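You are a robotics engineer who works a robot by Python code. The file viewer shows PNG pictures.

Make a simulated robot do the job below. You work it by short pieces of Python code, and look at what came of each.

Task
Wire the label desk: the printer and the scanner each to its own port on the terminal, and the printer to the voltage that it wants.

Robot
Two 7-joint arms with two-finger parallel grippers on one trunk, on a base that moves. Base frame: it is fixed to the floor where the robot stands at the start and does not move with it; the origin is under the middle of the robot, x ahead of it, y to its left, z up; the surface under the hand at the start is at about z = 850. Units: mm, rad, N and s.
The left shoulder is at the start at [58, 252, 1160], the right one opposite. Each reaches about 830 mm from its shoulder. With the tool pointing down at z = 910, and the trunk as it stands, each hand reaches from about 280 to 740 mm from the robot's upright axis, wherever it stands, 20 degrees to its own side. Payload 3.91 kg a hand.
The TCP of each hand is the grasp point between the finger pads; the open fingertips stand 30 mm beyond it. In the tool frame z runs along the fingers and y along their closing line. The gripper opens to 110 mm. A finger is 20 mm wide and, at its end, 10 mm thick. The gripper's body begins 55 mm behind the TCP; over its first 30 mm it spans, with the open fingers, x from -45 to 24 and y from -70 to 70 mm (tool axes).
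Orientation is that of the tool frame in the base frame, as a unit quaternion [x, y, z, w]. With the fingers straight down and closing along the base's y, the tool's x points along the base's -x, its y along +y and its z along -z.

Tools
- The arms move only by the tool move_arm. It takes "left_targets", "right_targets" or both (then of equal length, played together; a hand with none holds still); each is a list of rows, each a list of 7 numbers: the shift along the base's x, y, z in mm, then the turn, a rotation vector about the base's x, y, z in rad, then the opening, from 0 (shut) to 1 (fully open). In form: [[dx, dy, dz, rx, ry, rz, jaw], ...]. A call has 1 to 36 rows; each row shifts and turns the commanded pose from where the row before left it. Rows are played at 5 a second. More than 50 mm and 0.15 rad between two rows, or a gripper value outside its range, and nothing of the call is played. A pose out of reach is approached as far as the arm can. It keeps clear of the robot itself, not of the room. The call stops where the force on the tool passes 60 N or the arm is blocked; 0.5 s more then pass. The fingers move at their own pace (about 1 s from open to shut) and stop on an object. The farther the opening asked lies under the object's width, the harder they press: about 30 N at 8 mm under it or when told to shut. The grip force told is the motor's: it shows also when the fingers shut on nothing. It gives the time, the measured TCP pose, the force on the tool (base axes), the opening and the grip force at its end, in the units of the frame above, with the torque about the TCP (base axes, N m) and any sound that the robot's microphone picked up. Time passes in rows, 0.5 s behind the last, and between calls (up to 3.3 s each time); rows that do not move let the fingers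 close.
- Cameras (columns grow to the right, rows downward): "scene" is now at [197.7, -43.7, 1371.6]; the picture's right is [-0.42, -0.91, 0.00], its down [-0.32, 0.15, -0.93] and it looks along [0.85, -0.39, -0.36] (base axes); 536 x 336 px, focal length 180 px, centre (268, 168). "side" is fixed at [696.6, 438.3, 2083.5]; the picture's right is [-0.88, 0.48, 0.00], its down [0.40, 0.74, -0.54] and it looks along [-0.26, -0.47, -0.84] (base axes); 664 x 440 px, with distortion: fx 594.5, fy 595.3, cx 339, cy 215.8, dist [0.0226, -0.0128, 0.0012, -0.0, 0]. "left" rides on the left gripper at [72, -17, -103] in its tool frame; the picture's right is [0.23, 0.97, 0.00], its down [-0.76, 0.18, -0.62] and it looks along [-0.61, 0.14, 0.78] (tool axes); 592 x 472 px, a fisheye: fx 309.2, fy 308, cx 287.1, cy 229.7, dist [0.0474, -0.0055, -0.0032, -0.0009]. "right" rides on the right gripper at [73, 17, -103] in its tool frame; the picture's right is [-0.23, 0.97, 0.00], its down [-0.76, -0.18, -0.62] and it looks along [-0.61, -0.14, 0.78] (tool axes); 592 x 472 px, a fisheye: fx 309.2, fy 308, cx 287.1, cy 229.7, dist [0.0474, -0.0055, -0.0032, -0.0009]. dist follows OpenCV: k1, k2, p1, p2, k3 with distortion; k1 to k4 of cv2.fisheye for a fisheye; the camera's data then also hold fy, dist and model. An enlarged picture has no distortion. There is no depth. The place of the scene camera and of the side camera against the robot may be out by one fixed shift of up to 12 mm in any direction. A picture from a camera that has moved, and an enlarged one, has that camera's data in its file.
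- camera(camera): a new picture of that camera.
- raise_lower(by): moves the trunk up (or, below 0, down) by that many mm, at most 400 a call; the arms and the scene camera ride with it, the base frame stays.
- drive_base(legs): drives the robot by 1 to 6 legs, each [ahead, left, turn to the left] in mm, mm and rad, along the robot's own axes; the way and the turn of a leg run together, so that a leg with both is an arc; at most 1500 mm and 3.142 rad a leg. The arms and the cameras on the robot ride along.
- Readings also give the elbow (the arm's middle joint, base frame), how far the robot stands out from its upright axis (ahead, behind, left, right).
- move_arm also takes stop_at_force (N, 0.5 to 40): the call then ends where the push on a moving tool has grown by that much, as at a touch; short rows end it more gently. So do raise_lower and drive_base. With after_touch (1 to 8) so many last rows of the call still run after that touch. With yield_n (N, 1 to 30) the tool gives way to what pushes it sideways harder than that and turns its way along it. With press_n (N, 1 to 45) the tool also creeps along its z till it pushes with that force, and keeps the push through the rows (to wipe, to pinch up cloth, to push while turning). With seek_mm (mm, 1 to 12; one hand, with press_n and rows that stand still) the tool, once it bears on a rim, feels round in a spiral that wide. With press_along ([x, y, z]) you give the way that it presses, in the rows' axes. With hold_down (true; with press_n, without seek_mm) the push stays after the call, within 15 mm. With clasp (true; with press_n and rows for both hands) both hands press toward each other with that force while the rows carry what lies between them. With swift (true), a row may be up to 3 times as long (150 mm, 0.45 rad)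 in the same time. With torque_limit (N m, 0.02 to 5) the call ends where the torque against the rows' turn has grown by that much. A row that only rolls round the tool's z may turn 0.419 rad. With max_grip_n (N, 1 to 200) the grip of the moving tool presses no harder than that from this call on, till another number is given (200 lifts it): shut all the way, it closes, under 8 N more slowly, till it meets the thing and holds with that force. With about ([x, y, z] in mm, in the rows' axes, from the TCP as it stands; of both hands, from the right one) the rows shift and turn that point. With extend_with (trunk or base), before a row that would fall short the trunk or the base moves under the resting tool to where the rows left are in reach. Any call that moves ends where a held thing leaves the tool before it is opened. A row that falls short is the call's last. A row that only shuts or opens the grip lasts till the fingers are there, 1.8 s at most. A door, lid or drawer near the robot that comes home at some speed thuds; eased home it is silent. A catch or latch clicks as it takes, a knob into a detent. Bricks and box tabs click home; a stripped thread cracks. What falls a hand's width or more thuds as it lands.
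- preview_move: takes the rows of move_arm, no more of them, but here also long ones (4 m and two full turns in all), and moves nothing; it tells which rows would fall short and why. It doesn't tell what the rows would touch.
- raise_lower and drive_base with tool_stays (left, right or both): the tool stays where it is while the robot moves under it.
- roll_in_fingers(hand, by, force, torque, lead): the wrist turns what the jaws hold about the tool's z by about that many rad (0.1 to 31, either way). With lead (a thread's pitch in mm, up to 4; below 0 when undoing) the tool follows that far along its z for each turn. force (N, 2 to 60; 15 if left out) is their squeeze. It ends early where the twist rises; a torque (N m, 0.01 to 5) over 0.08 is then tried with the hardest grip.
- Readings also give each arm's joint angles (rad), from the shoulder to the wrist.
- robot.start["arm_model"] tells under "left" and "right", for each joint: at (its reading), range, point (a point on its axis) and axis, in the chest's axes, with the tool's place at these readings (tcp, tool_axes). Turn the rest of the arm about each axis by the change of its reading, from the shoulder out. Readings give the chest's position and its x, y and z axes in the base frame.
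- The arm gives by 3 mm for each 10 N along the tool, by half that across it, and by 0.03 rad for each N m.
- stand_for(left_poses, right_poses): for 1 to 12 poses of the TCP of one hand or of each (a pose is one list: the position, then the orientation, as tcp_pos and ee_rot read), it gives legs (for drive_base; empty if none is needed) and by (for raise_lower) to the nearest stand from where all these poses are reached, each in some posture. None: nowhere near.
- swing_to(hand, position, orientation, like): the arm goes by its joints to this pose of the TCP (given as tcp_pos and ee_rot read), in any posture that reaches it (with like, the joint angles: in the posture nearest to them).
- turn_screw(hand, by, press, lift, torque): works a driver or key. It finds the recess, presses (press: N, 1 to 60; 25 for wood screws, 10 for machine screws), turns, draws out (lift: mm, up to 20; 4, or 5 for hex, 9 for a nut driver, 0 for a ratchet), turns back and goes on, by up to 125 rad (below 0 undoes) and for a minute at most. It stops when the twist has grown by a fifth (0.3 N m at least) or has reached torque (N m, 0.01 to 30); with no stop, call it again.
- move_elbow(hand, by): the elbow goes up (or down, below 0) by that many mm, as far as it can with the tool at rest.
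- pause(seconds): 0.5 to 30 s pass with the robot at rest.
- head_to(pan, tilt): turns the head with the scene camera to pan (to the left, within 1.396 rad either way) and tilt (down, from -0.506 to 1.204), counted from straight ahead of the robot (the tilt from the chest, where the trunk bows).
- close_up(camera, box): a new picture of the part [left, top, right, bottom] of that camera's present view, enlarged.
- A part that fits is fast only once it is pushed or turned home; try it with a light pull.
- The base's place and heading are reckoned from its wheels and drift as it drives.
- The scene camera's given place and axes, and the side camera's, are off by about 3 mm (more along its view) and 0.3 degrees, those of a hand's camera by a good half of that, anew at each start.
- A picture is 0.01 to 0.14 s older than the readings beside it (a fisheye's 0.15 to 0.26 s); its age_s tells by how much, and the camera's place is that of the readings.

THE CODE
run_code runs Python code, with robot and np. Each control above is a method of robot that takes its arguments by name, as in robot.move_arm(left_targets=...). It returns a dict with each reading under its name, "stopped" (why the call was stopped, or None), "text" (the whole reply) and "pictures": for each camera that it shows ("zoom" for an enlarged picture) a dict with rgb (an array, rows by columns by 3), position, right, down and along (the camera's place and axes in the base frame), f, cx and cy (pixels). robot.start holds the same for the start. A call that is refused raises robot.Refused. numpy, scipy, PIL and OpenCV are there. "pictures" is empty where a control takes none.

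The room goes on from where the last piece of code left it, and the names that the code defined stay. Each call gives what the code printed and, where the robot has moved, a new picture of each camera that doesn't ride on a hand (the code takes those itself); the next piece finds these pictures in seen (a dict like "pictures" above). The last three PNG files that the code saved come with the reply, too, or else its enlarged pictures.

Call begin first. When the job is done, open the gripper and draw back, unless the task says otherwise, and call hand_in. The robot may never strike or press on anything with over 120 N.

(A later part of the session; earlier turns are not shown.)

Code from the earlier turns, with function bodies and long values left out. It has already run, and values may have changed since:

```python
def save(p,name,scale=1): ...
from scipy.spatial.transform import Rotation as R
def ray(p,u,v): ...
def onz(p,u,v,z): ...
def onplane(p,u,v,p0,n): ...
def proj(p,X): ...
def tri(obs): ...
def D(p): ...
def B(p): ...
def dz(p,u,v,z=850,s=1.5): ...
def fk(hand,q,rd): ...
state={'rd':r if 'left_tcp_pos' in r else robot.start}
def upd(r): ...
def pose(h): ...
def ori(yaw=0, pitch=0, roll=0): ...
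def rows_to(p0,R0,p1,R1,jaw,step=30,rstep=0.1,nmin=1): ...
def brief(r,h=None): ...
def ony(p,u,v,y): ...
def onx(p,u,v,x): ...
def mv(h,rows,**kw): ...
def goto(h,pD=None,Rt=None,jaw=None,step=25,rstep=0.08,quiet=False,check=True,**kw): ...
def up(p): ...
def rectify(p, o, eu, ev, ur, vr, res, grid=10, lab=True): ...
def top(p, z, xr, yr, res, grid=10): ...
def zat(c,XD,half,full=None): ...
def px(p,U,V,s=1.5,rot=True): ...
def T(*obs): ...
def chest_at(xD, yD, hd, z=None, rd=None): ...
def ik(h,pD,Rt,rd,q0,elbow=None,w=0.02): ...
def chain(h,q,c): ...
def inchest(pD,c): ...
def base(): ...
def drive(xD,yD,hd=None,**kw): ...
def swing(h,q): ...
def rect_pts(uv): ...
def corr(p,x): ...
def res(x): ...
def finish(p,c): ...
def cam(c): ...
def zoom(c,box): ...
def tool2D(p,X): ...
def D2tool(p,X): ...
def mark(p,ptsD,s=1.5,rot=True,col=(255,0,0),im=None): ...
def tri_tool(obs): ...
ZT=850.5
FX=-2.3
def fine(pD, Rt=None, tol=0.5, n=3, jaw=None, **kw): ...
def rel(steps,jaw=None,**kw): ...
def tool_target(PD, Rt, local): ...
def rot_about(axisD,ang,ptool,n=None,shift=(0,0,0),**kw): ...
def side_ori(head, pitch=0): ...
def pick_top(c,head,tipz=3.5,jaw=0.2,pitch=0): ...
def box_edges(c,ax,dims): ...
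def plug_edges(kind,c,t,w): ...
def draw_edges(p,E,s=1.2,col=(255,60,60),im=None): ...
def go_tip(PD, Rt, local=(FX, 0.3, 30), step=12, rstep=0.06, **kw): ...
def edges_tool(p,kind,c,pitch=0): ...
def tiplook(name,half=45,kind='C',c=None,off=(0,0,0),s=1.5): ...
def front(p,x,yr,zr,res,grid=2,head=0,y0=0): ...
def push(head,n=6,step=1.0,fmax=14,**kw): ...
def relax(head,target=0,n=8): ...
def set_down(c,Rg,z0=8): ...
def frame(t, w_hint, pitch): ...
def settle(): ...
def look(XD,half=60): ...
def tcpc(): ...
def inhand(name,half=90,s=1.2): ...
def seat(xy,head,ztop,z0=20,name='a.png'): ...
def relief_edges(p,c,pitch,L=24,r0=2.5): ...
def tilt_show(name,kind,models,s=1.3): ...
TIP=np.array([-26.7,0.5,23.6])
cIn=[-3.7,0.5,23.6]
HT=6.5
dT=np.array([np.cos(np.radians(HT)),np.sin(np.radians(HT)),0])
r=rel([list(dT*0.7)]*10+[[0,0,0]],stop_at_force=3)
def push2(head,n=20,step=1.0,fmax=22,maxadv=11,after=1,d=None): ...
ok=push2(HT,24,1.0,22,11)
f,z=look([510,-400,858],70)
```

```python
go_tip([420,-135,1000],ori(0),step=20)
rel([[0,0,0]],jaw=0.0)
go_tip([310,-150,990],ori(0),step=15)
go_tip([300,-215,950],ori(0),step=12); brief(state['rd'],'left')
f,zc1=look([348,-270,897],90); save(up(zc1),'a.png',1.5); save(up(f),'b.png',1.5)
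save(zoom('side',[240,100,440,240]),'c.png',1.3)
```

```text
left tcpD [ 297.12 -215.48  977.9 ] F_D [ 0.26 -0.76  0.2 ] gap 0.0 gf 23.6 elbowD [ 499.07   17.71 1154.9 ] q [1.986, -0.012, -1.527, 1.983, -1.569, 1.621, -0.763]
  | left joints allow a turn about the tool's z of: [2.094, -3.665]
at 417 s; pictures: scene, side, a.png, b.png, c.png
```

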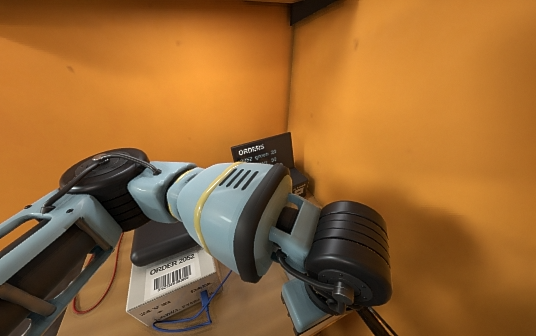

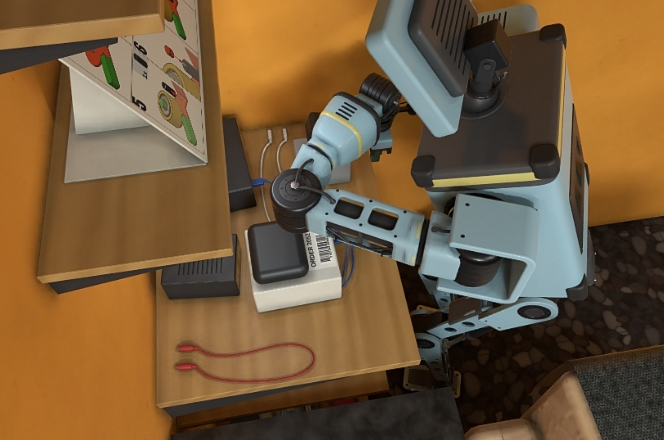

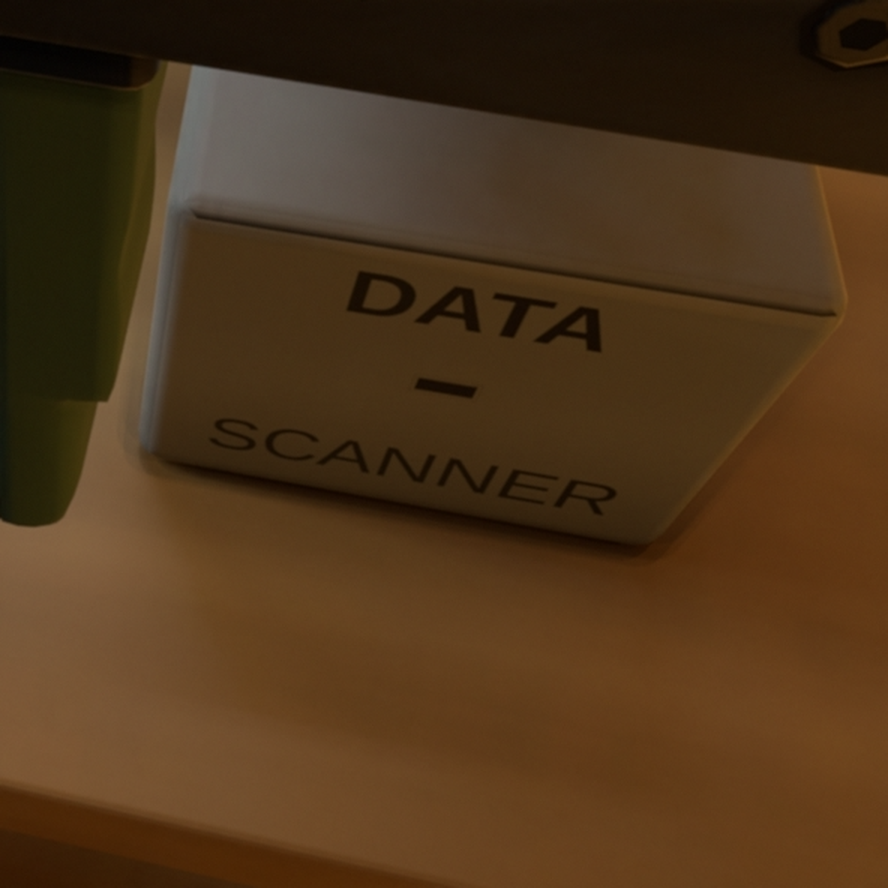

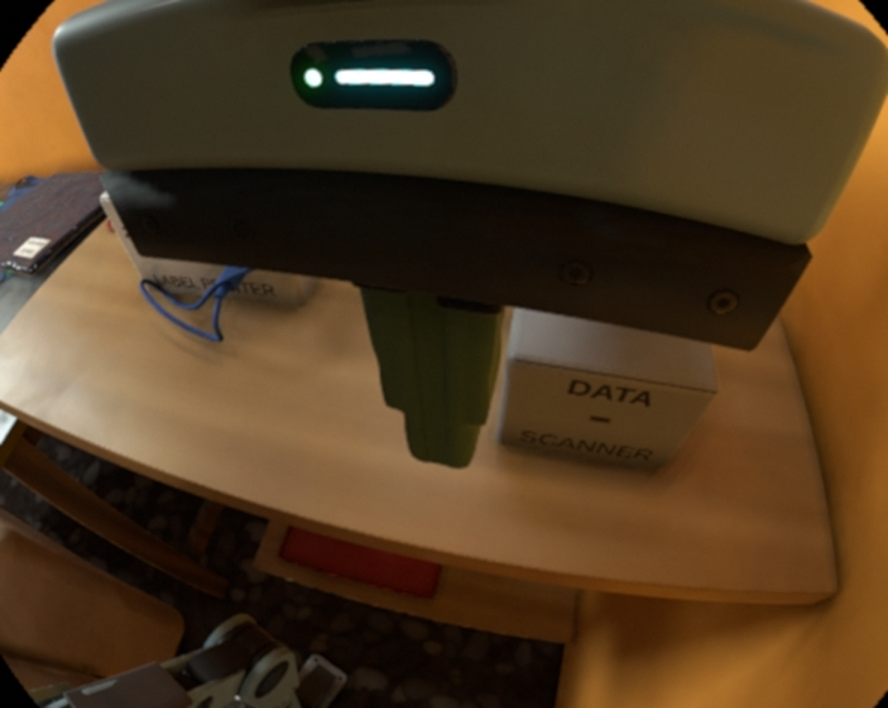

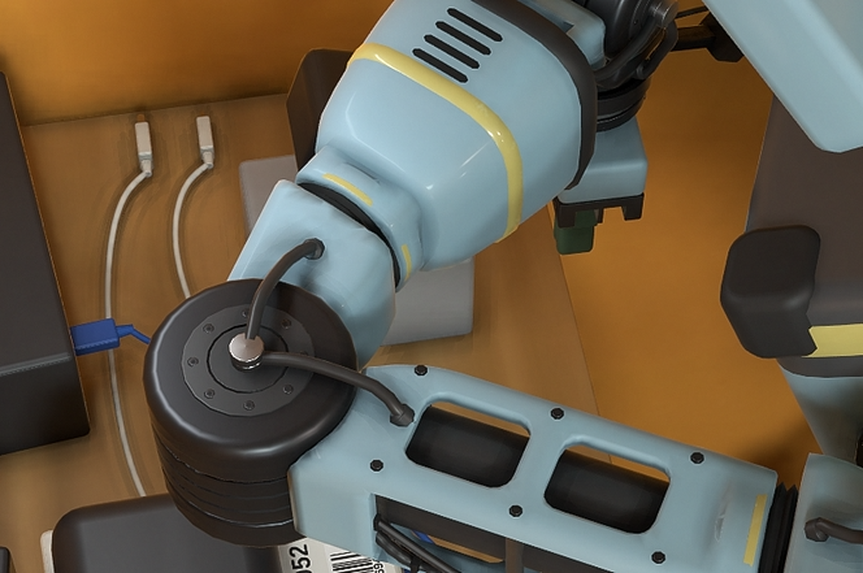

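```python
b1=D(onz(*px(zc1,160,457),852.5)); b2=D(onz(*px(zc1,645,546),852.5)); print(b1,b2,np.degrees(np.arctan2(b2[0]-b1[0],b1[1]-b2[1])),D(onz(*px(zc1,445,388),895.8)))
wall=[D(onz(*px(f,*uv),850.5)) for uv in [(785,330),(830,520)]]; print('right edge',wall)
go_tip([310,-250,935],ori(0,20),step=10)
go_tip([325,-271,900],ori(0,20),step=8); brief(state['rd'],'left')
r=rel([[1.5,0,0]]*14,stop_at_force=1.5); print(tool2D(cam('left'),[FX-10,0,30]))
TIPs=TIP; TIP=np.array([FX-10,0,30]); push2(0,14,1.0,14,3.5); TIP=TIPs
rel([[-6,0,0]]*3)
```

```text
[ 355.7  -234.19  852.5 ] [ 356.78 -327.69  852.5 ] 0.6571976266135127 [ 354.76 -279.54  895.8 ]
right edge [array([ 502.11, -452.32,  850.5 ]), array([ 336.53, -450.62,  850.5 ])]
left tcpD [ 312.   -269.15  926.5 ] F_D [ 0.47  0.16 -0.4 ] gap 0.0 gf 23.4 elbowD [ 457.56  -46.6  1164.7 ] q [2.035, -0.246, -1.749, 1.787, -1.81, 1.644, -0.709]
  | left joints allow a turn about the tool's z of: [0.873, -3.84]
[ 355.56 -271.85  902.03]
adv 0.2 [ 355.73 -272.42  903.43] F [-0.05 -1.08 -0.2 ] []
adv -0.2 [ 355.39 -270.74  903.48] F [-3.29 -0.28 -0.1 ] []
adv 0.8 [ 356.36 -271.72  903.65] F [-4.14 -0.25  0.3 ] []
adv 0.0 [ 355.6  -271.25  903.96] F [-5.52 -1.15 -0.8 ] []
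adv 2.1 [ 357.67 -271.97  903.41] F [-7.53  0.07  0.6 ] []
adv 2.1 [ 357.64 -271.88  903.33] F [-8.07  0.73 -0.2 ] []
adv 2.2 [ 357.73 -272.4   902.9 ] F [-7.97  0.13  0.3 ] []
adv 5.0 [ 360.54 -272.86  903.54] F [-8.54 -0.39 -0.6 ] []
at 431 s; pictures: scene, side
```

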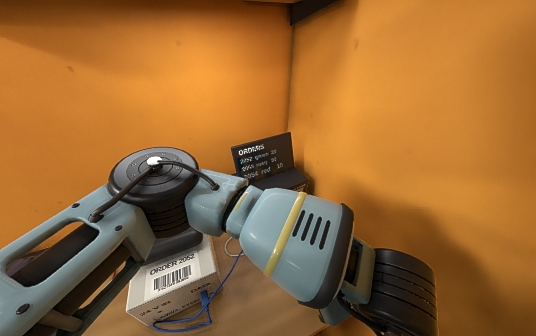

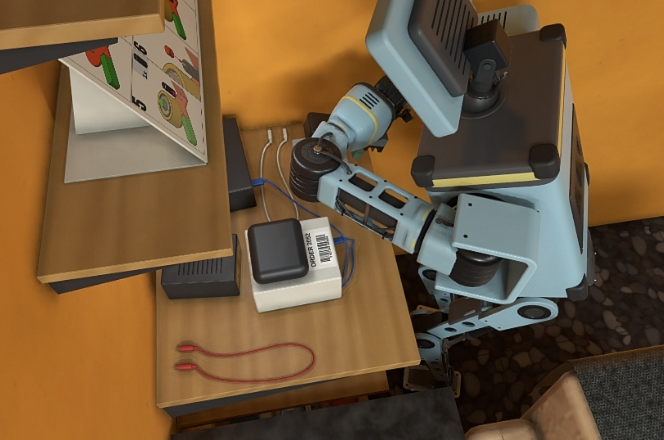

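```python
go_tip([305,-230,945],ori(0,15),step=12)
go_tip([320,-150,990],ori(0,5),step=15)
go_tip([430,-135,1000],ori(-10,0),step=15)
r=upd(robot.raise_lower(by=70)); brief(r); print(r['chest position'],r['chest axes'],r['stands out'])
c=chest_at(85,-45,-38); qL=np.array(r['left_joint angles'])
for n_,pD,Rt in [('tS',[595,-375,920],ori(0,0)),('wh',[510,-400,880],ori(-90,20)),('wh0',[510,-380,880],ori(-90,0)),('sc',[320,-280,920],ori(0,20)),('tcorner',[590,-195,935],ori(0,0)),('front',[260,-120,880],ori(-90,0))]:
    q,e,pts=ik('left',pD,Rt,c,qL); print(n_,q,round(e,1),pts[1].round(),pts[3].round())
```

```text
left tcpD [ 427.73 -134.82 1100.6 ] F_D [-0.06  0.19 -0.1 ] gap 0.0 gf 23.2 elbowD [ 504.1   158.32 1228.2 ] q [1.738, 0.384, -1.344, 1.929, -1.55, 1.785, -1.388]
right tcpD [ -18.21 -262.02  423.4 ] F_D [ 0.26 -0.76 -0.2 ] gap 21.5 gf 0.0 elbowD [ -97.68 -250.34  911.6 ] q [-0.115, 0.012, -0.038, 0.583, -2.21, 0.101, -1.655]
[42.8, -55.9, 1242.3] [[0.735, -0.6398, -0.2248], [0.6565, 0.7543, -0.0002], [0.1696, -0.1474, 0.9744]] [434.0, 280.0, 413.0, 330.0]
tS [ 1.56 -0.03 -1.52  0.61 -1.76  1.42 -1.83] 0.0 [ 258.  140. 1238.] [ 488.  -90. 1163.]
wh [ 1.63  0.13 -1.89  1.17 -1.67  0.85 -2.94] 0.0 [ 258.  140. 1238.] [ 526.  -48. 1172.]
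wh0 [ 1.66  0.01 -1.92  1.04 -1.57  1.17 -2.94] 16.9 [ 258.  140. 1238.] [ 503.  -80. 1181.]
sc [ 1.47 -0.01 -1.72  1.81 -2.14  1.8  -0.65] 0.0 [ 258.  140. 1238.] [ 486.  -77. 1125.]
tcorner [ 1.5   0.64 -1.48  1.62 -1.81  1.49 -1.51] 0.0 [ 258.  140. 1238.] [ 581.  112. 1156.]
front [ 1.41  0.3  -1.92  2.33 -2.16  1.52 -1.94] 0.0 [ 258.  140. 1238.] [ 536.   13. 1103.]
at 438 s; pictures: scene, side
```

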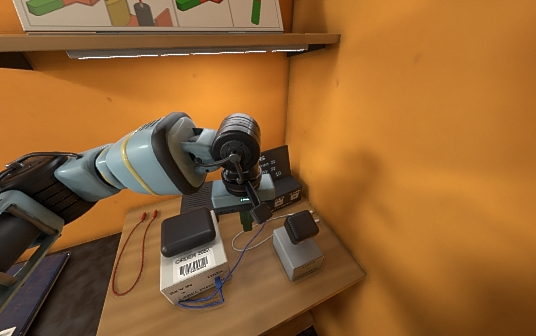

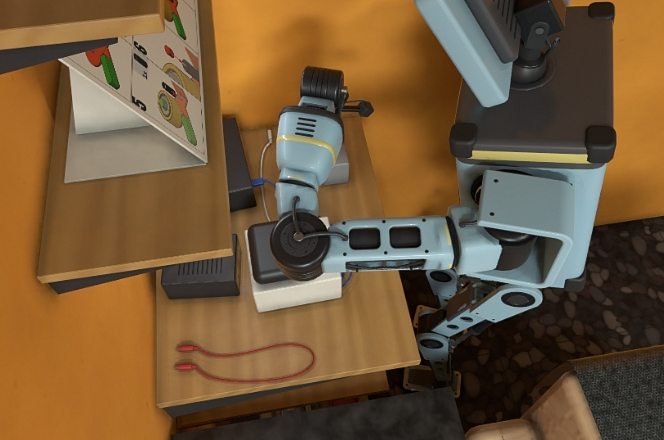

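```python
go_tip([500,-140,1030],ori(-10,0),step=15)
drive(100,-45,-40,tool_stays='left')
go_tip([545,-290,1050],ori(-30,0),step=15,rstep=0.08)
go_tip([548,-330,990],ori(-50,0),step=12); brief(state['rd'],'left')
f,zw1=look([530,-410,860],85); save(up(f),'a.png',1.5); fW1=f
save(top(zw1,ZT+15,(470,570),(-460,-360),8),'b.png')
zt3=zat('left',[616,-380,896],60,f); save(up(zt3),'c.png',1.2)
```

```text
base [ 56.3 -39.2 -22.6] stands [494.0, 280.0, 427.0, 332.0]
left tcpD [ 497.84 -138.3  1061.3 ] F_D [-0.01  0.95 -0.2 ] gap 0.0 gf 23.8 elbowD [ 511.38  168.22 1220.4 ] q [1.724, 0.428, -1.44, 1.742, -1.623, 1.684, -1.614]
right tcpD [ -18.11 -261.99  422.6 ] F_D [-0.56 -0.83 -0.1 ] gap 21.5 gf 0.1 elbowD [-100.11 -250.32  912.  ] q [-0.112, 0.023, -0.073, 0.579, -2.229, 0.093, -1.599]
STOPPED stopped in leg 1: the robot was blocked (the scanner: something stands in the base's way); the commanded pose is now the measured one
  | stops so far: 1
  | stopped in leg 1: the robot was blocked (the scanner: something stands in the base's way); the commanded pose is now the measured one
left tcpD [ 544.2  -328.96 1019.7 ] F_D [-0.12 -0.25  0.2 ] gap 0.0 gf 23.6 elbowD [ 407.35  -54.91 1217.2 ] q [1.728, -0.305, -1.508, 0.506, -1.672, 1.552, -2.808]
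  | left joints allow a turn about the tool's z of: [0.175, -5.76]
  | stops so far: 1
at 447 s; pictures: scene, side, a.png, b.png, c.png
```

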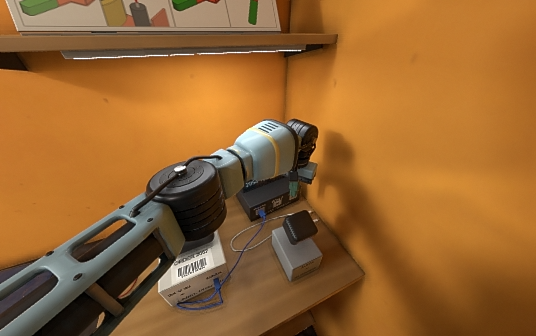

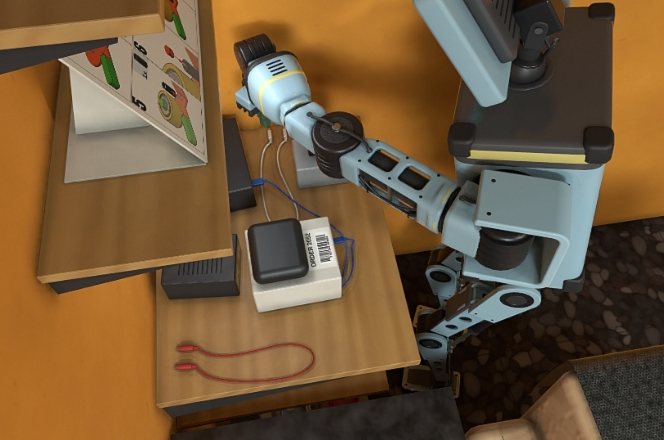

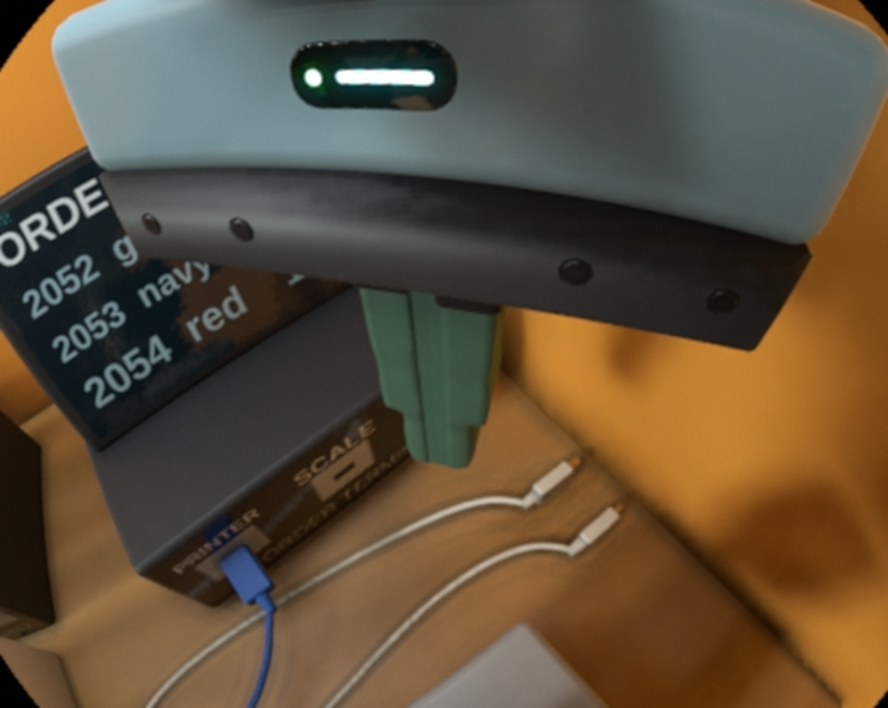

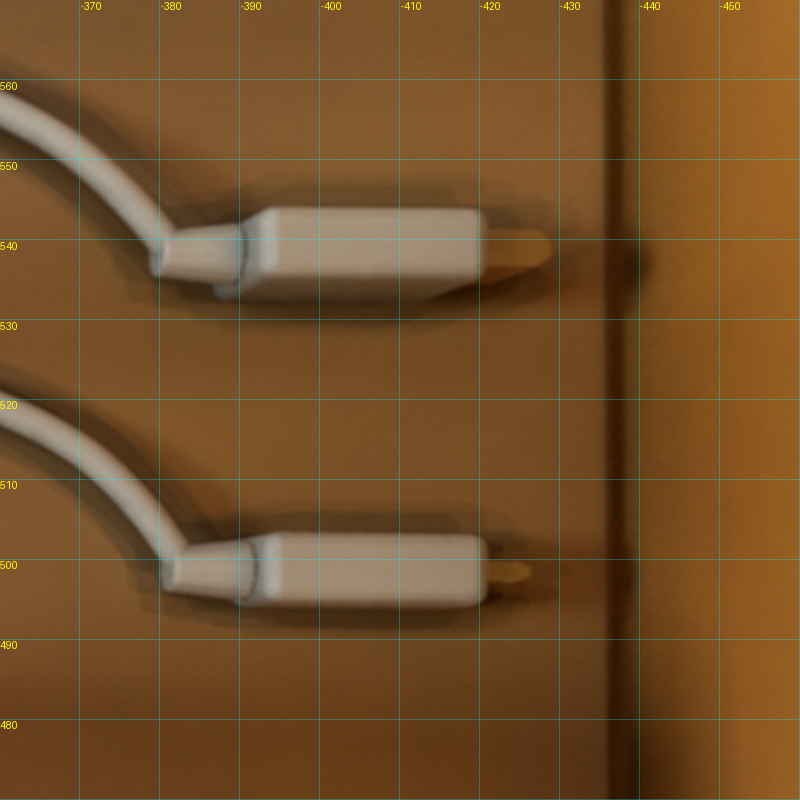

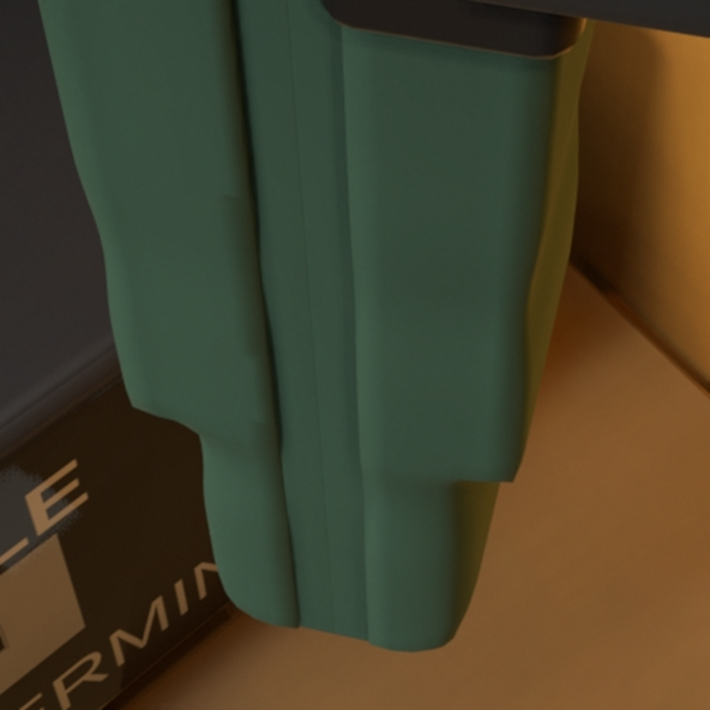

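```python
go_tip([540,-280,1060],ori(-30,0),step=15)
go_tip([480,-140,1070],ori(-10,0),step=15)
r=upd(robot.raise_lower(by=-60)); brief(r,'left'); print(r['chest position'],r['chest axes'][0])
r=drive(20,-45,-22.6,tool_stays='left')
if not r['stopped']: r=drive(20,-45,-42,tool_stays='left')
```

```text
left tcpD [ 478.09 -140.2  1040.2 ] F_D [-0.92  0.21  0.1 ] gap 0.0 gf 23.0 elbowD [ 536.99  149.92 1139.9 ] q [1.857, 0.405, -1.243, 1.895, -1.585, 1.871, -1.447]
  | stops so far: 1
[67.5, -78.6, 1176.7] [0.6855, -0.6094, -0.3983]
base [ 19.6 -48.2 -22.5] stands [510.0, 280.0, 435.0, 334.0]
left tcpD [ 478.94 -139.91 1038.9 ] F_D [-0.35 -0.22 -0.7 ] gap 0.0 gf 23.5 elbowD [ 499.94  155.95 1141.6 ] q [1.859, 0.436, -1.243, 1.806, -1.606, 1.866, -1.569]
right tcpD [ -52.67 -267.27  361.6 ] F_D [0.35 0.22 0.3 ] gap 21.5 gf 0.1 elbowD [-131.16 -262.44  853.4 ] q [-0.019, 0.035, -0.106, 0.663, -2.29, 0.075, -1.508]
  | stops so far: 1
base [ 23.2 -38.  -42. ] stands [459.0, 280.0, 571.0, 334.0]
left tcpD [ 479.07 -140.28 1039.3 ] F_D [ 0.16 -0.16  0.3 ] gap 0.0 gf 23.0 elbowD [ 561.88  145.13 1135.5 ] q [1.778, 0.908, -1.131, 2.143, -1.513, 1.871, -1.358]
right tcpD [-122.31 -227.8   361.9 ] F_D [ 0.32 -0.63 -0.2 ] gap 21.5 gf 0.0 elbowD [-195.36 -196.58  855.4 ] q [-0.017, 0.035, -0.106, 0.663, -2.288, 0.075, -1.508]
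  | stops so far: 1
at 457 s; pictures: scene, side
```

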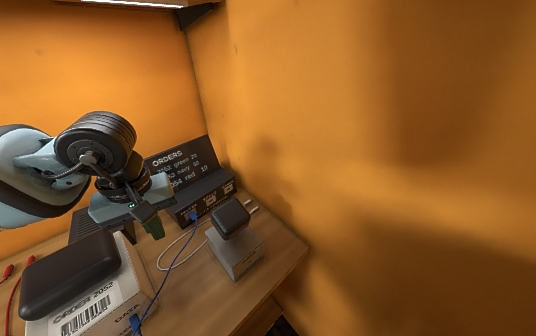

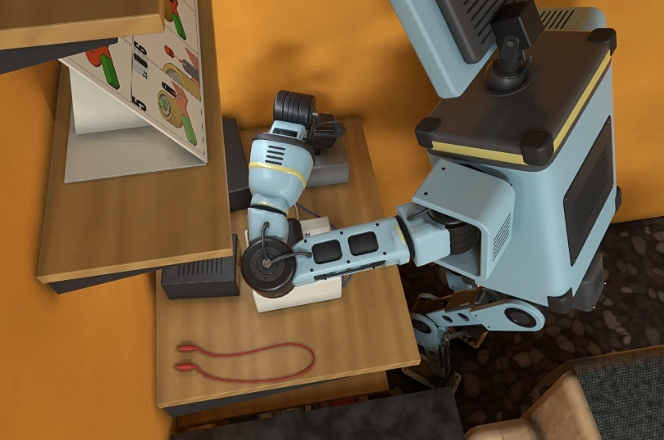

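```python
qL=np.array(state['rd']['left_joint angles'])
def head_clear(pts):
    # distance from forearm/upper arm axis to the scanner's head box
    lo=np.array([375,-310,985]);hi=np.array([440,-238,1050]); best=1e9
    for a,b in [(pts[1],pts[3]),(pts[3],pts[5])]:
        for s_ in np.linspace(0,1,20):
            p=a+(b-a)*s_; best=min(best,np.linalg.norm(p-np.clip(p,lo,hi)))
    return round(best)
for st in [(23,-38,-42),(25,-80,-42)]:
    c=chest_at(*st); print(st)
    for n_,pD,Rt in [('tS',[595,-370,920],ori(0,0)),('wh',[499,-398,882],ori(-80,20)),('wh2',[499,-395,882],ori(-80,28)),('sc',[320,-280,920],ori(0,25)),('tcorner',[590,-195,935],ori(0,0)),('front',[260,-120,880],ori(-90,0))]:
        q,e,pts=ik('left',pD,Rt,c,qL); print(' ',n_,q,round(e,1),pts[1].round(),pts[3].round(),head_clear(pts))
```

```text
(23, -38, -42)
  tS [ 1.8   0.22 -1.37  0.87 -1.81  1.58 -1.78] 0.0 [ 230.  110. 1169.] [ 502.  -76. 1115.] 125
  wh [ 1.79  0.37 -1.62  1.42 -1.88  1.11 -2.7 ] 0.0 [ 230.  110. 1169.] [ 526.  -31. 1108.] 52
  wh2 [ 1.75  0.45 -1.6   1.53 -2.01  1.   -2.62] 0.0 [ 230.  110. 1169.] [ 535.   -6. 1096.] 43
  sc [ 1.77  0.15 -1.63  2.   -2.04  1.95 -0.6 ] 0.0 [ 230.  110. 1169.] [ 485.  -93. 1096.] 65
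  tcorner [ 1.67  0.8  -1.26  1.67 -1.78  1.67 -1.58] 0.0 [ 230.  110. 1169.] [ 557.  111. 1100.] 173
  front [ 1.91  0.42 -1.94  2.45 -1.87  1.38 -1.91] 15.9 [ 230.  110. 1169.] [ 537.  -18. 1136.] 138
(25, -80, -42)
  tS [ 1.76  0.39 -1.34  1.14 -1.82  1.61 -1.69] 0.0 [ 232.   68. 1169.] [ 530.  -68. 1105.] 137
  wh [ 1.72  0.5  -1.52  1.6  -1.96  1.18 -2.66] 0.0 [ 232.   68. 1169.] [ 541.  -31. 1090.] 53
  wh2 [ 1.74  0.57 -1.6   1.7  -2.06  1.01 -2.56] 0.0 [ 232.   68. 1169.] [ 549.   -9. 1097.] 43
  sc [ 1.79  0.22 -1.67  2.15 -2.01  1.95 -0.5 ] 0.0 [ 232.   68. 1169.] [ 502. -117. 1103.] 59
  tcorner [ 1.64  0.93 -1.24  1.79 -1.76  1.66 -1.58] 0.0 [ 232.   68. 1169.] [ 557.  111. 1103.] 173
  front [ 2.1   0.34 -2.15  2.45 -1.77  1.17 -1.88] 44.3 [ 232.   68. 1169.] [ 529.  -83. 1190.] 101
at 457 s; pictures: none, as the robot has not moved
```

```python
def armpts():
    rd=state['rd']; t,ax,pts=fk('left',np.array(rd['left_joint angles']),rd); return np.array([D(p) for p in pts])
def oriL(head,pitch,lean):  # lean: top toward +x' (deg)
    return R.from_rotvec(B([0,1,0])*np.radians(lean))*ori(head,pitch)
go_tip([540,-200,1050],ori(-30,0),step=15)
r=upd(robot.move_elbow(hand='left',by=50)); brief(r,'left')
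go_tip([540,-330,1040],ori(-55,5),step=12); print(head_clear(armpts()))
go_tip([525,-375,960],oriL(-80,10,8),step=10); brief(state['rd'],'left'); print(head_clear(armpts()))
rel([[0,0,0]],jaw=0.55)
f,zw1=look([520,-410,860],85); save(up(f),'a.png',1.5); fW2=f
save(top(zw1,ZT+14,(470,570),(-460,-360),8),'b.png')
save(zoom('side',[220,40,400,200]),'c.png',1.3)
```

```text
left tcpD [ 539.06 -198.49 1080.2 ] F_D [ 0.38 -0.5  -0.2 ] gap 0.0 gf 23.4 elbowD [ 555.67  107.7  1248.  ] q [2.302, 0.794, -1.705, 1.789, -1.326, 1.616, -1.946]
  | stops so far: 1
221
left tcpD [ 528.17 -368.91  989.2 ] F_D [-0.38 -0.45  0.  ] gap 0.0 gf 23.6 elbowD [ 536.41  -23.73 1185.  ] q [2.028, 0.4, -1.637, 1.292, -1.408, 1.356, -2.916]
  | left joints allow a turn about the tool's z of: [0.0, -6.283]
  | stops so far: 1
167
at 467 s; pictures: scene, side, a.png, b.png, c.png
```

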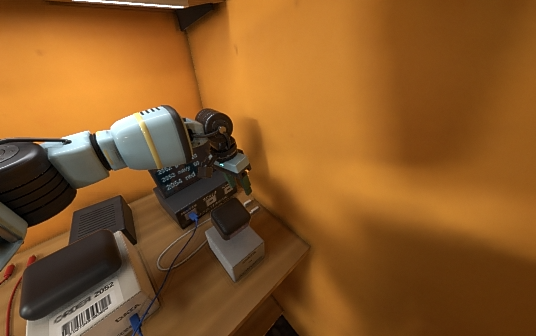

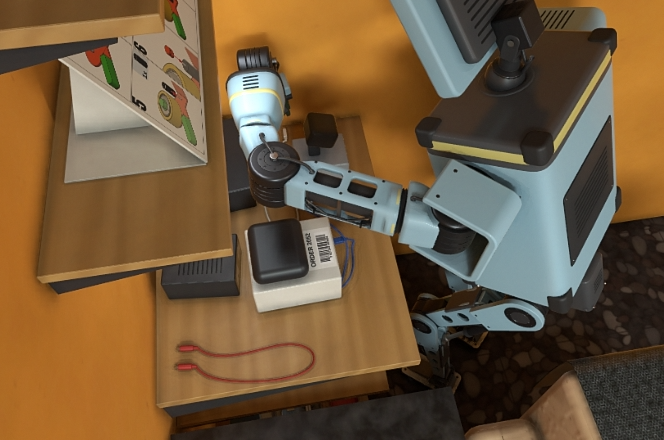

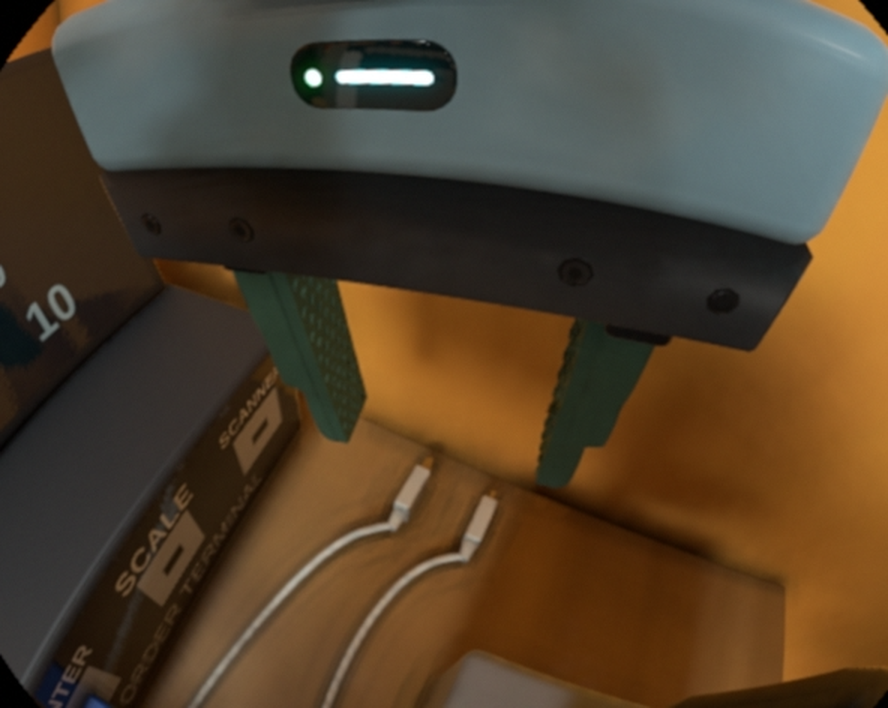

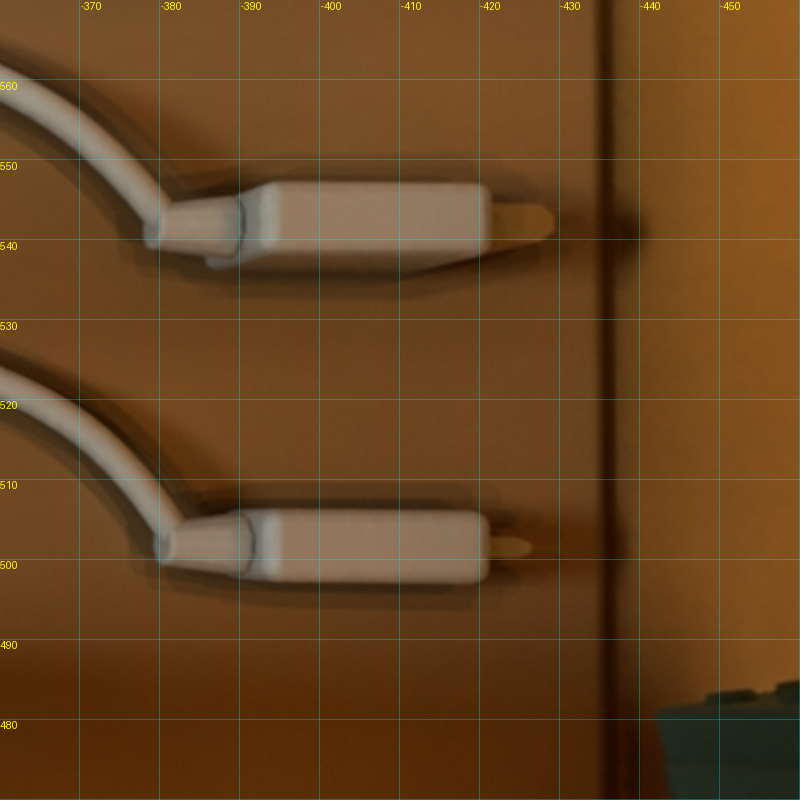

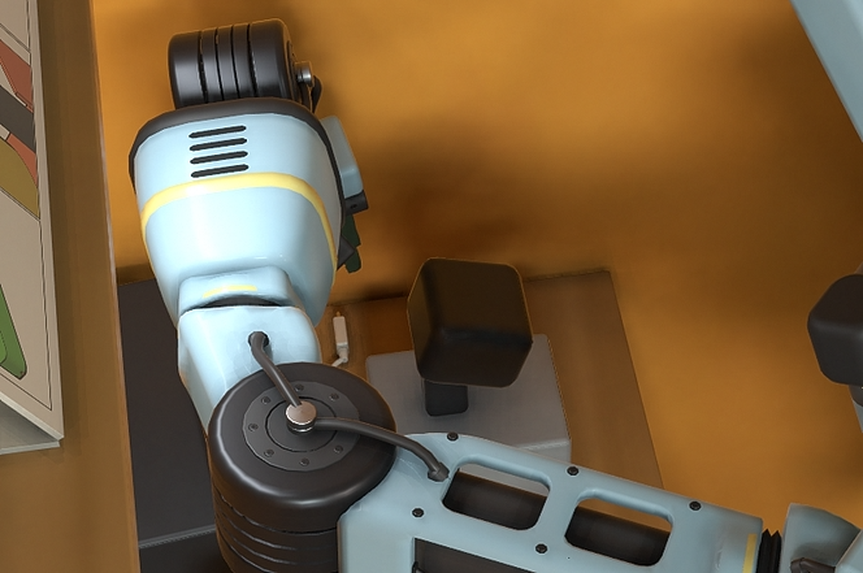

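```python
zp=zat('left',[618,-378,896],50,f); save(up(zp),'a.png',1.2)
print('scanner port',D(onz(*px(fW2,259,430),895.5)),'scale',D(onz(*px(fW2,172,560),895.5)))
print('scanner base BR top',D(onz(*px(fW2,478,652),941)))
def on_tool(p,U,V,axis,val,s=1.5):
    o,d=ray(*px(p,U,V,s)); o=p['tR'].T@(o-p['tp']); d=p['tR'].T@d; return o+d*(val-o[axis])/d[axis]
print('rail end',on_tool(fW2,752,348,2,-55),on_tool(fW2,752,348,0,22),on_tool(fW2,808,250,0,22),on_tool(fW2,150,258,0,22),on_tool(fW2,103,175,0,22), on_tool(fW2,885,70,0,24),on_tool(fW2,55,35,0,24))
```

```text
scanner port [ 617.64 -378.6   895.5 ] scale [ 608.83 -302.33  895.5 ]
scanner base BR top [ 486.78 -319.95  941.  ]
rail end [ 19.27 -57.36 -55.  ] [ 22.   -55.41 -57.6 ] [ 22.   -54.68 -76.89] [ 22.    52.55 -57.49] [ 22.    54.49 -76.71] [  24.    -52.33 -101.92] [  24.     49.91 -103.22]
at 467 s; pictures: a.png
```

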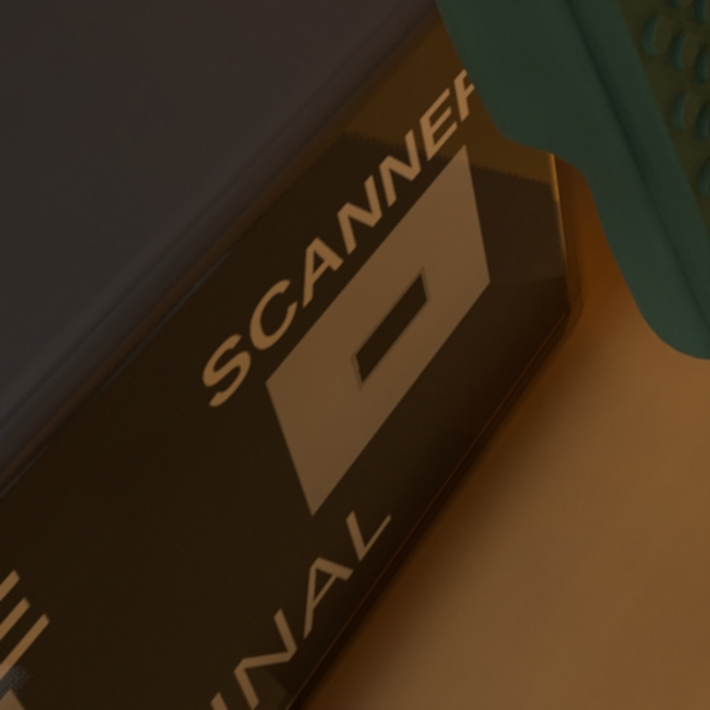

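```python
Rg=oriL(-76,10,8)
rel([[0,0,0]],jaw=0.22)
go_tip([505,-392,900],Rg,step=8,stop_at_force=4); print(head_clear(armpts()))
tp=tool_target([501.6,-398,ZT+6.5],Rg,[FX,0.3,30])
fine(tp+[0,0,15],Rg,tol=1,n=2,stop_at_force=4); print(fine(tp,Rg,tol=1.2,n=2,stop_at_force=3),tp); print(head_clear(armpts()))
r=rel([[0,0,0]],jaw=0.0); brief(r,'left')
f,z=inhand('a.png',100)
save(zoom('side',[220,40,400,200]),'b.png',1.3)
```

```text
112
left tcpD [ 503.46 -391.21  897.  ] F_D [ 0.61 -0.53  0.7 ] gap 24.0 gf 0.1 elbowD [ 516.91  -56.3  1135.5 ] q [1.887, 0.3, -1.693, 1.213, -1.511, 1.227, -2.827]
STOPPED stopped in row 2 (left hand): the force on the tool changed by as much as was asked; the commanded pose now lies on the row's line, as far along as the tool got
  | left joints allow a turn about the tool's z of: [0.175, -5.76]
  | stops so far: 1
  | stopped in row 2 (left hand): the force on the tool changed by as much as was asked; the commanded pose now lies on the row's line, as far along as the tool got
[ 504.01 -391.63  898.49] [ 503.58 -390.82  886.15]
94
left tcpD [ 503.49 -390.99  897.1 ] F_D [1.2 0.2 0. ] gap 0.0 gf 23.3 elbowD [ 516.91  -56.3  1135.5 ] q [1.887, 0.302, -1.693, 1.216, -1.513, 1.225, -2.827]
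  | left joints allow a turn about the tool's z of: [0.175, -5.76]
  | stops so far: 1
at 478 s; pictures: scene, side, a.png, b.png
```

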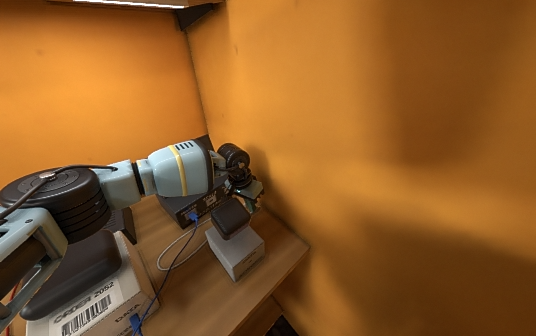

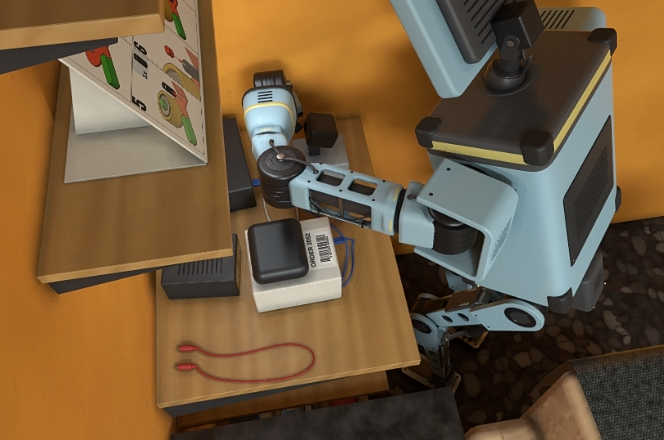

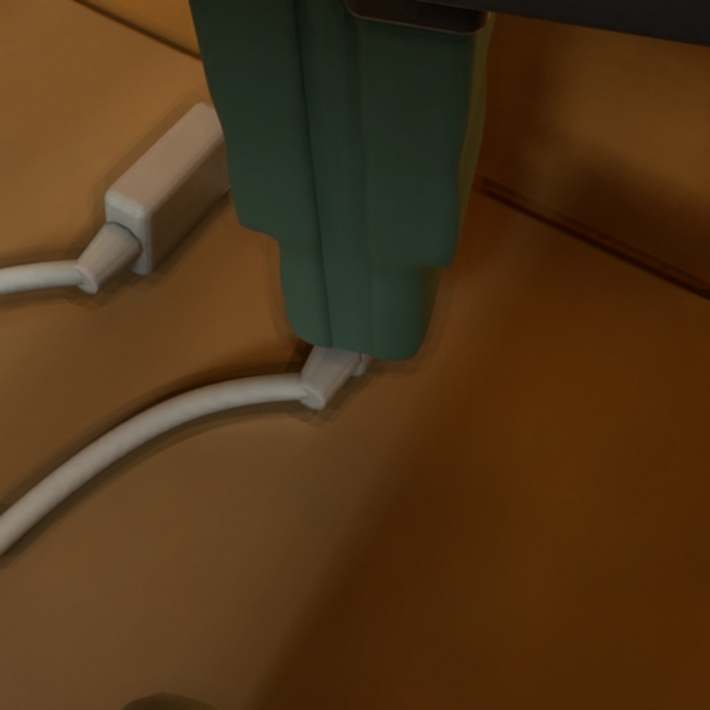

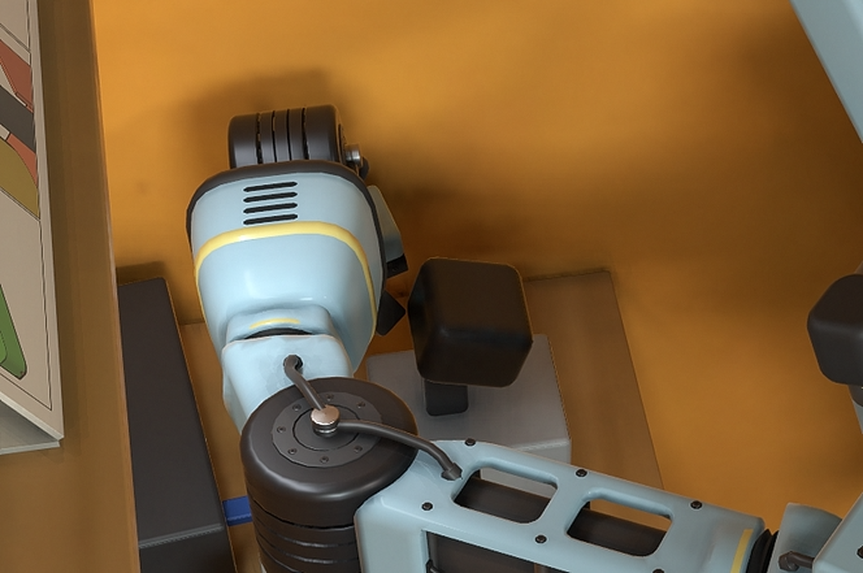

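```python
rel([[0,0,0]],jaw=0.22)
for i in range(8):
    r=rel([[0,0,-0.8]]*2+[[0,0,0]]*3); f=cam('left'); p=tool2D(f,[FX,0.3,30]); F=D(r['left_mean force']); print(p,F,D(r['left_wrist_torque']))
    if np.linalg.norm(F)>2 or p[2]<ZT+7: break
f,z=inhand('a.png',100); save(up(f),'b.png',1.5)
```

```text
[ 501.38 -398.41  867.06] [ 2.51 -0.13  3.04] [ 0.2   0.37 -0.21]
at 480 s; pictures: scene, side, a.png, b.png
```

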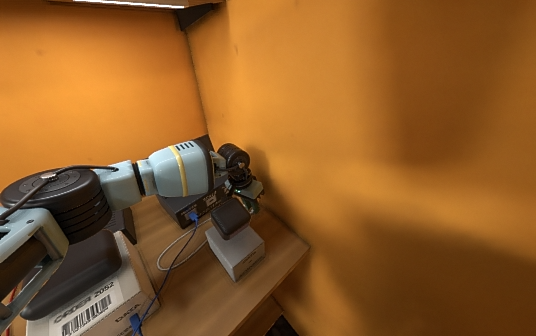

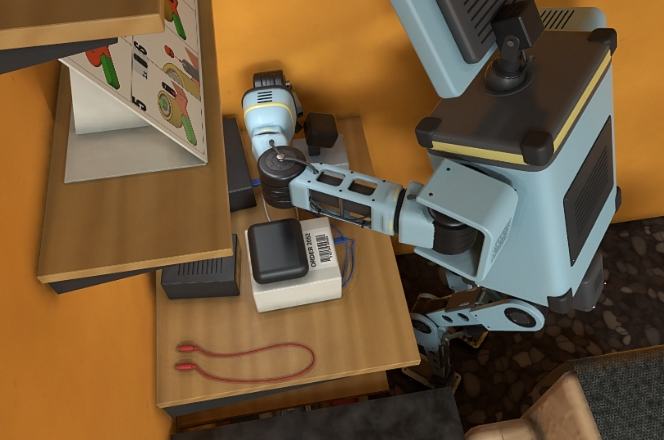

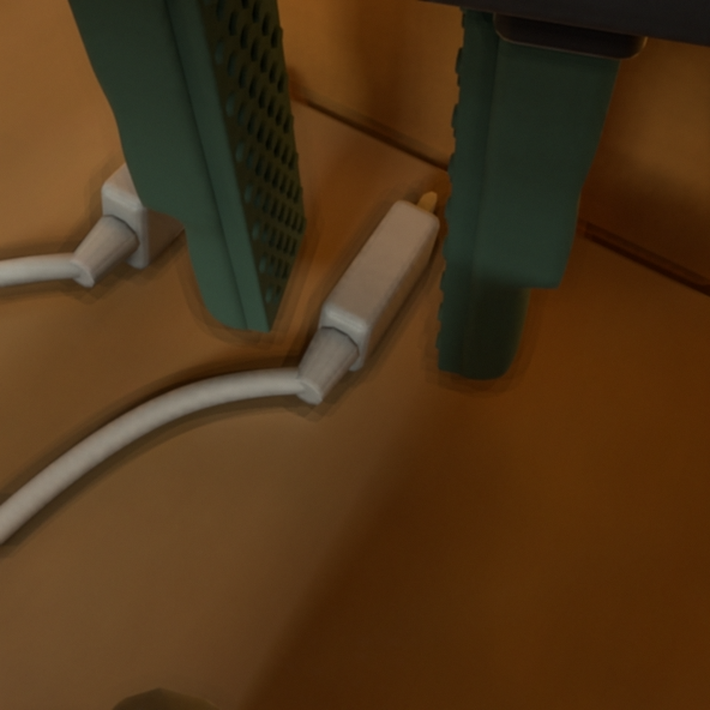

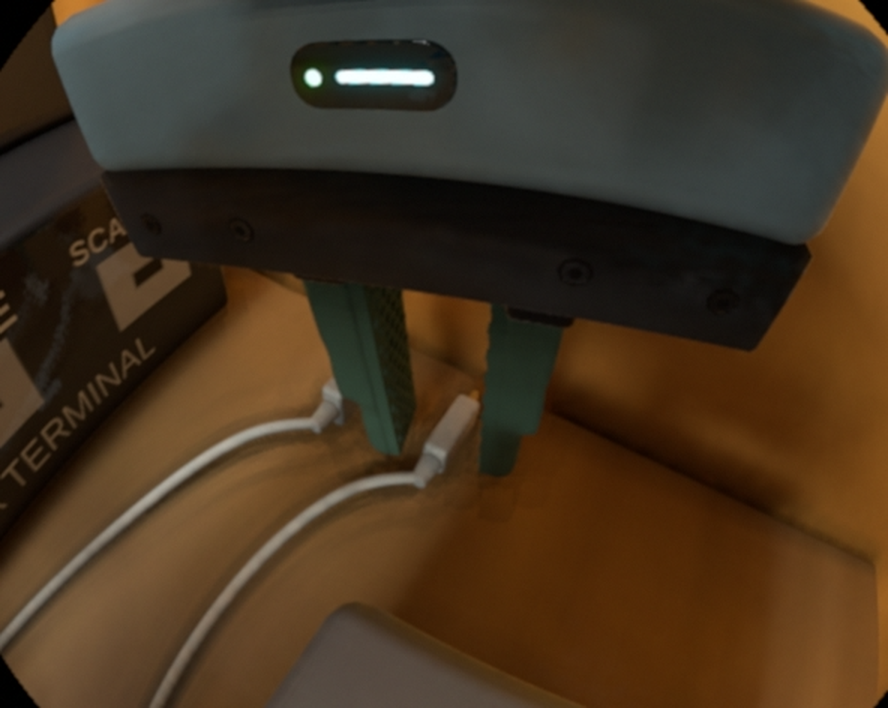

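```python
rel([[1,0,4],[1,0,6]])
Rg=oriL(-80,10,16)
go_tip([502,-399,878],Rg,step=6,rstep=0.04)
rel([[0,0,0]],jaw=0.18)
tp=tool_target([501.9,-399,ZT+7],Rg,[FX,0.3,30])
fine(tp+[0,0,14],Rg,tol=0.8,n=2,stop_at_force=4)
def creep_down(zt,n=12,st=1.6):
    for i in range(n):
        r=rel([[0,0,-st/2]]*2+[[0,0,0]]*2); f=cam('left'); p=tool2D(f,[FX,0.3,30]); F=D(r['left_wrist_force'])
        if np.linalg.norm(F)>2.5 or p[2]<zt+0.7: break
    print(p,F,D(r['left_wrist_torque'])); return p
p=creep_down(ZT+7)
f,z=inhand('a.png',100)
if p[2]<ZT+9:
    r=rel([[0,0,0]],jaw=0.0); brief(r,'left'); f,z=inhand('b.png',100)
```

```text
[ 501.57 -397.53  858.15] [ 0.13 -0.06 -0.2 ] [0.01 0.   0.02]
left tcpD [ 510.26 -390.68  886.1 ] F_D [-0.07  0.51  0.  ] gap 7.9 gf 30.4 elbowD [ 511.88  -56.12 1090.7 ] q [1.721, 0.286, -1.421, 1.084, -1.567, 1.365, -3.011]
  | left joints allow a turn about the tool's z of: [0.0, -5.934]
  | stops so far: 1
at 495 s; pictures: scene, side, a.png, b.png
```

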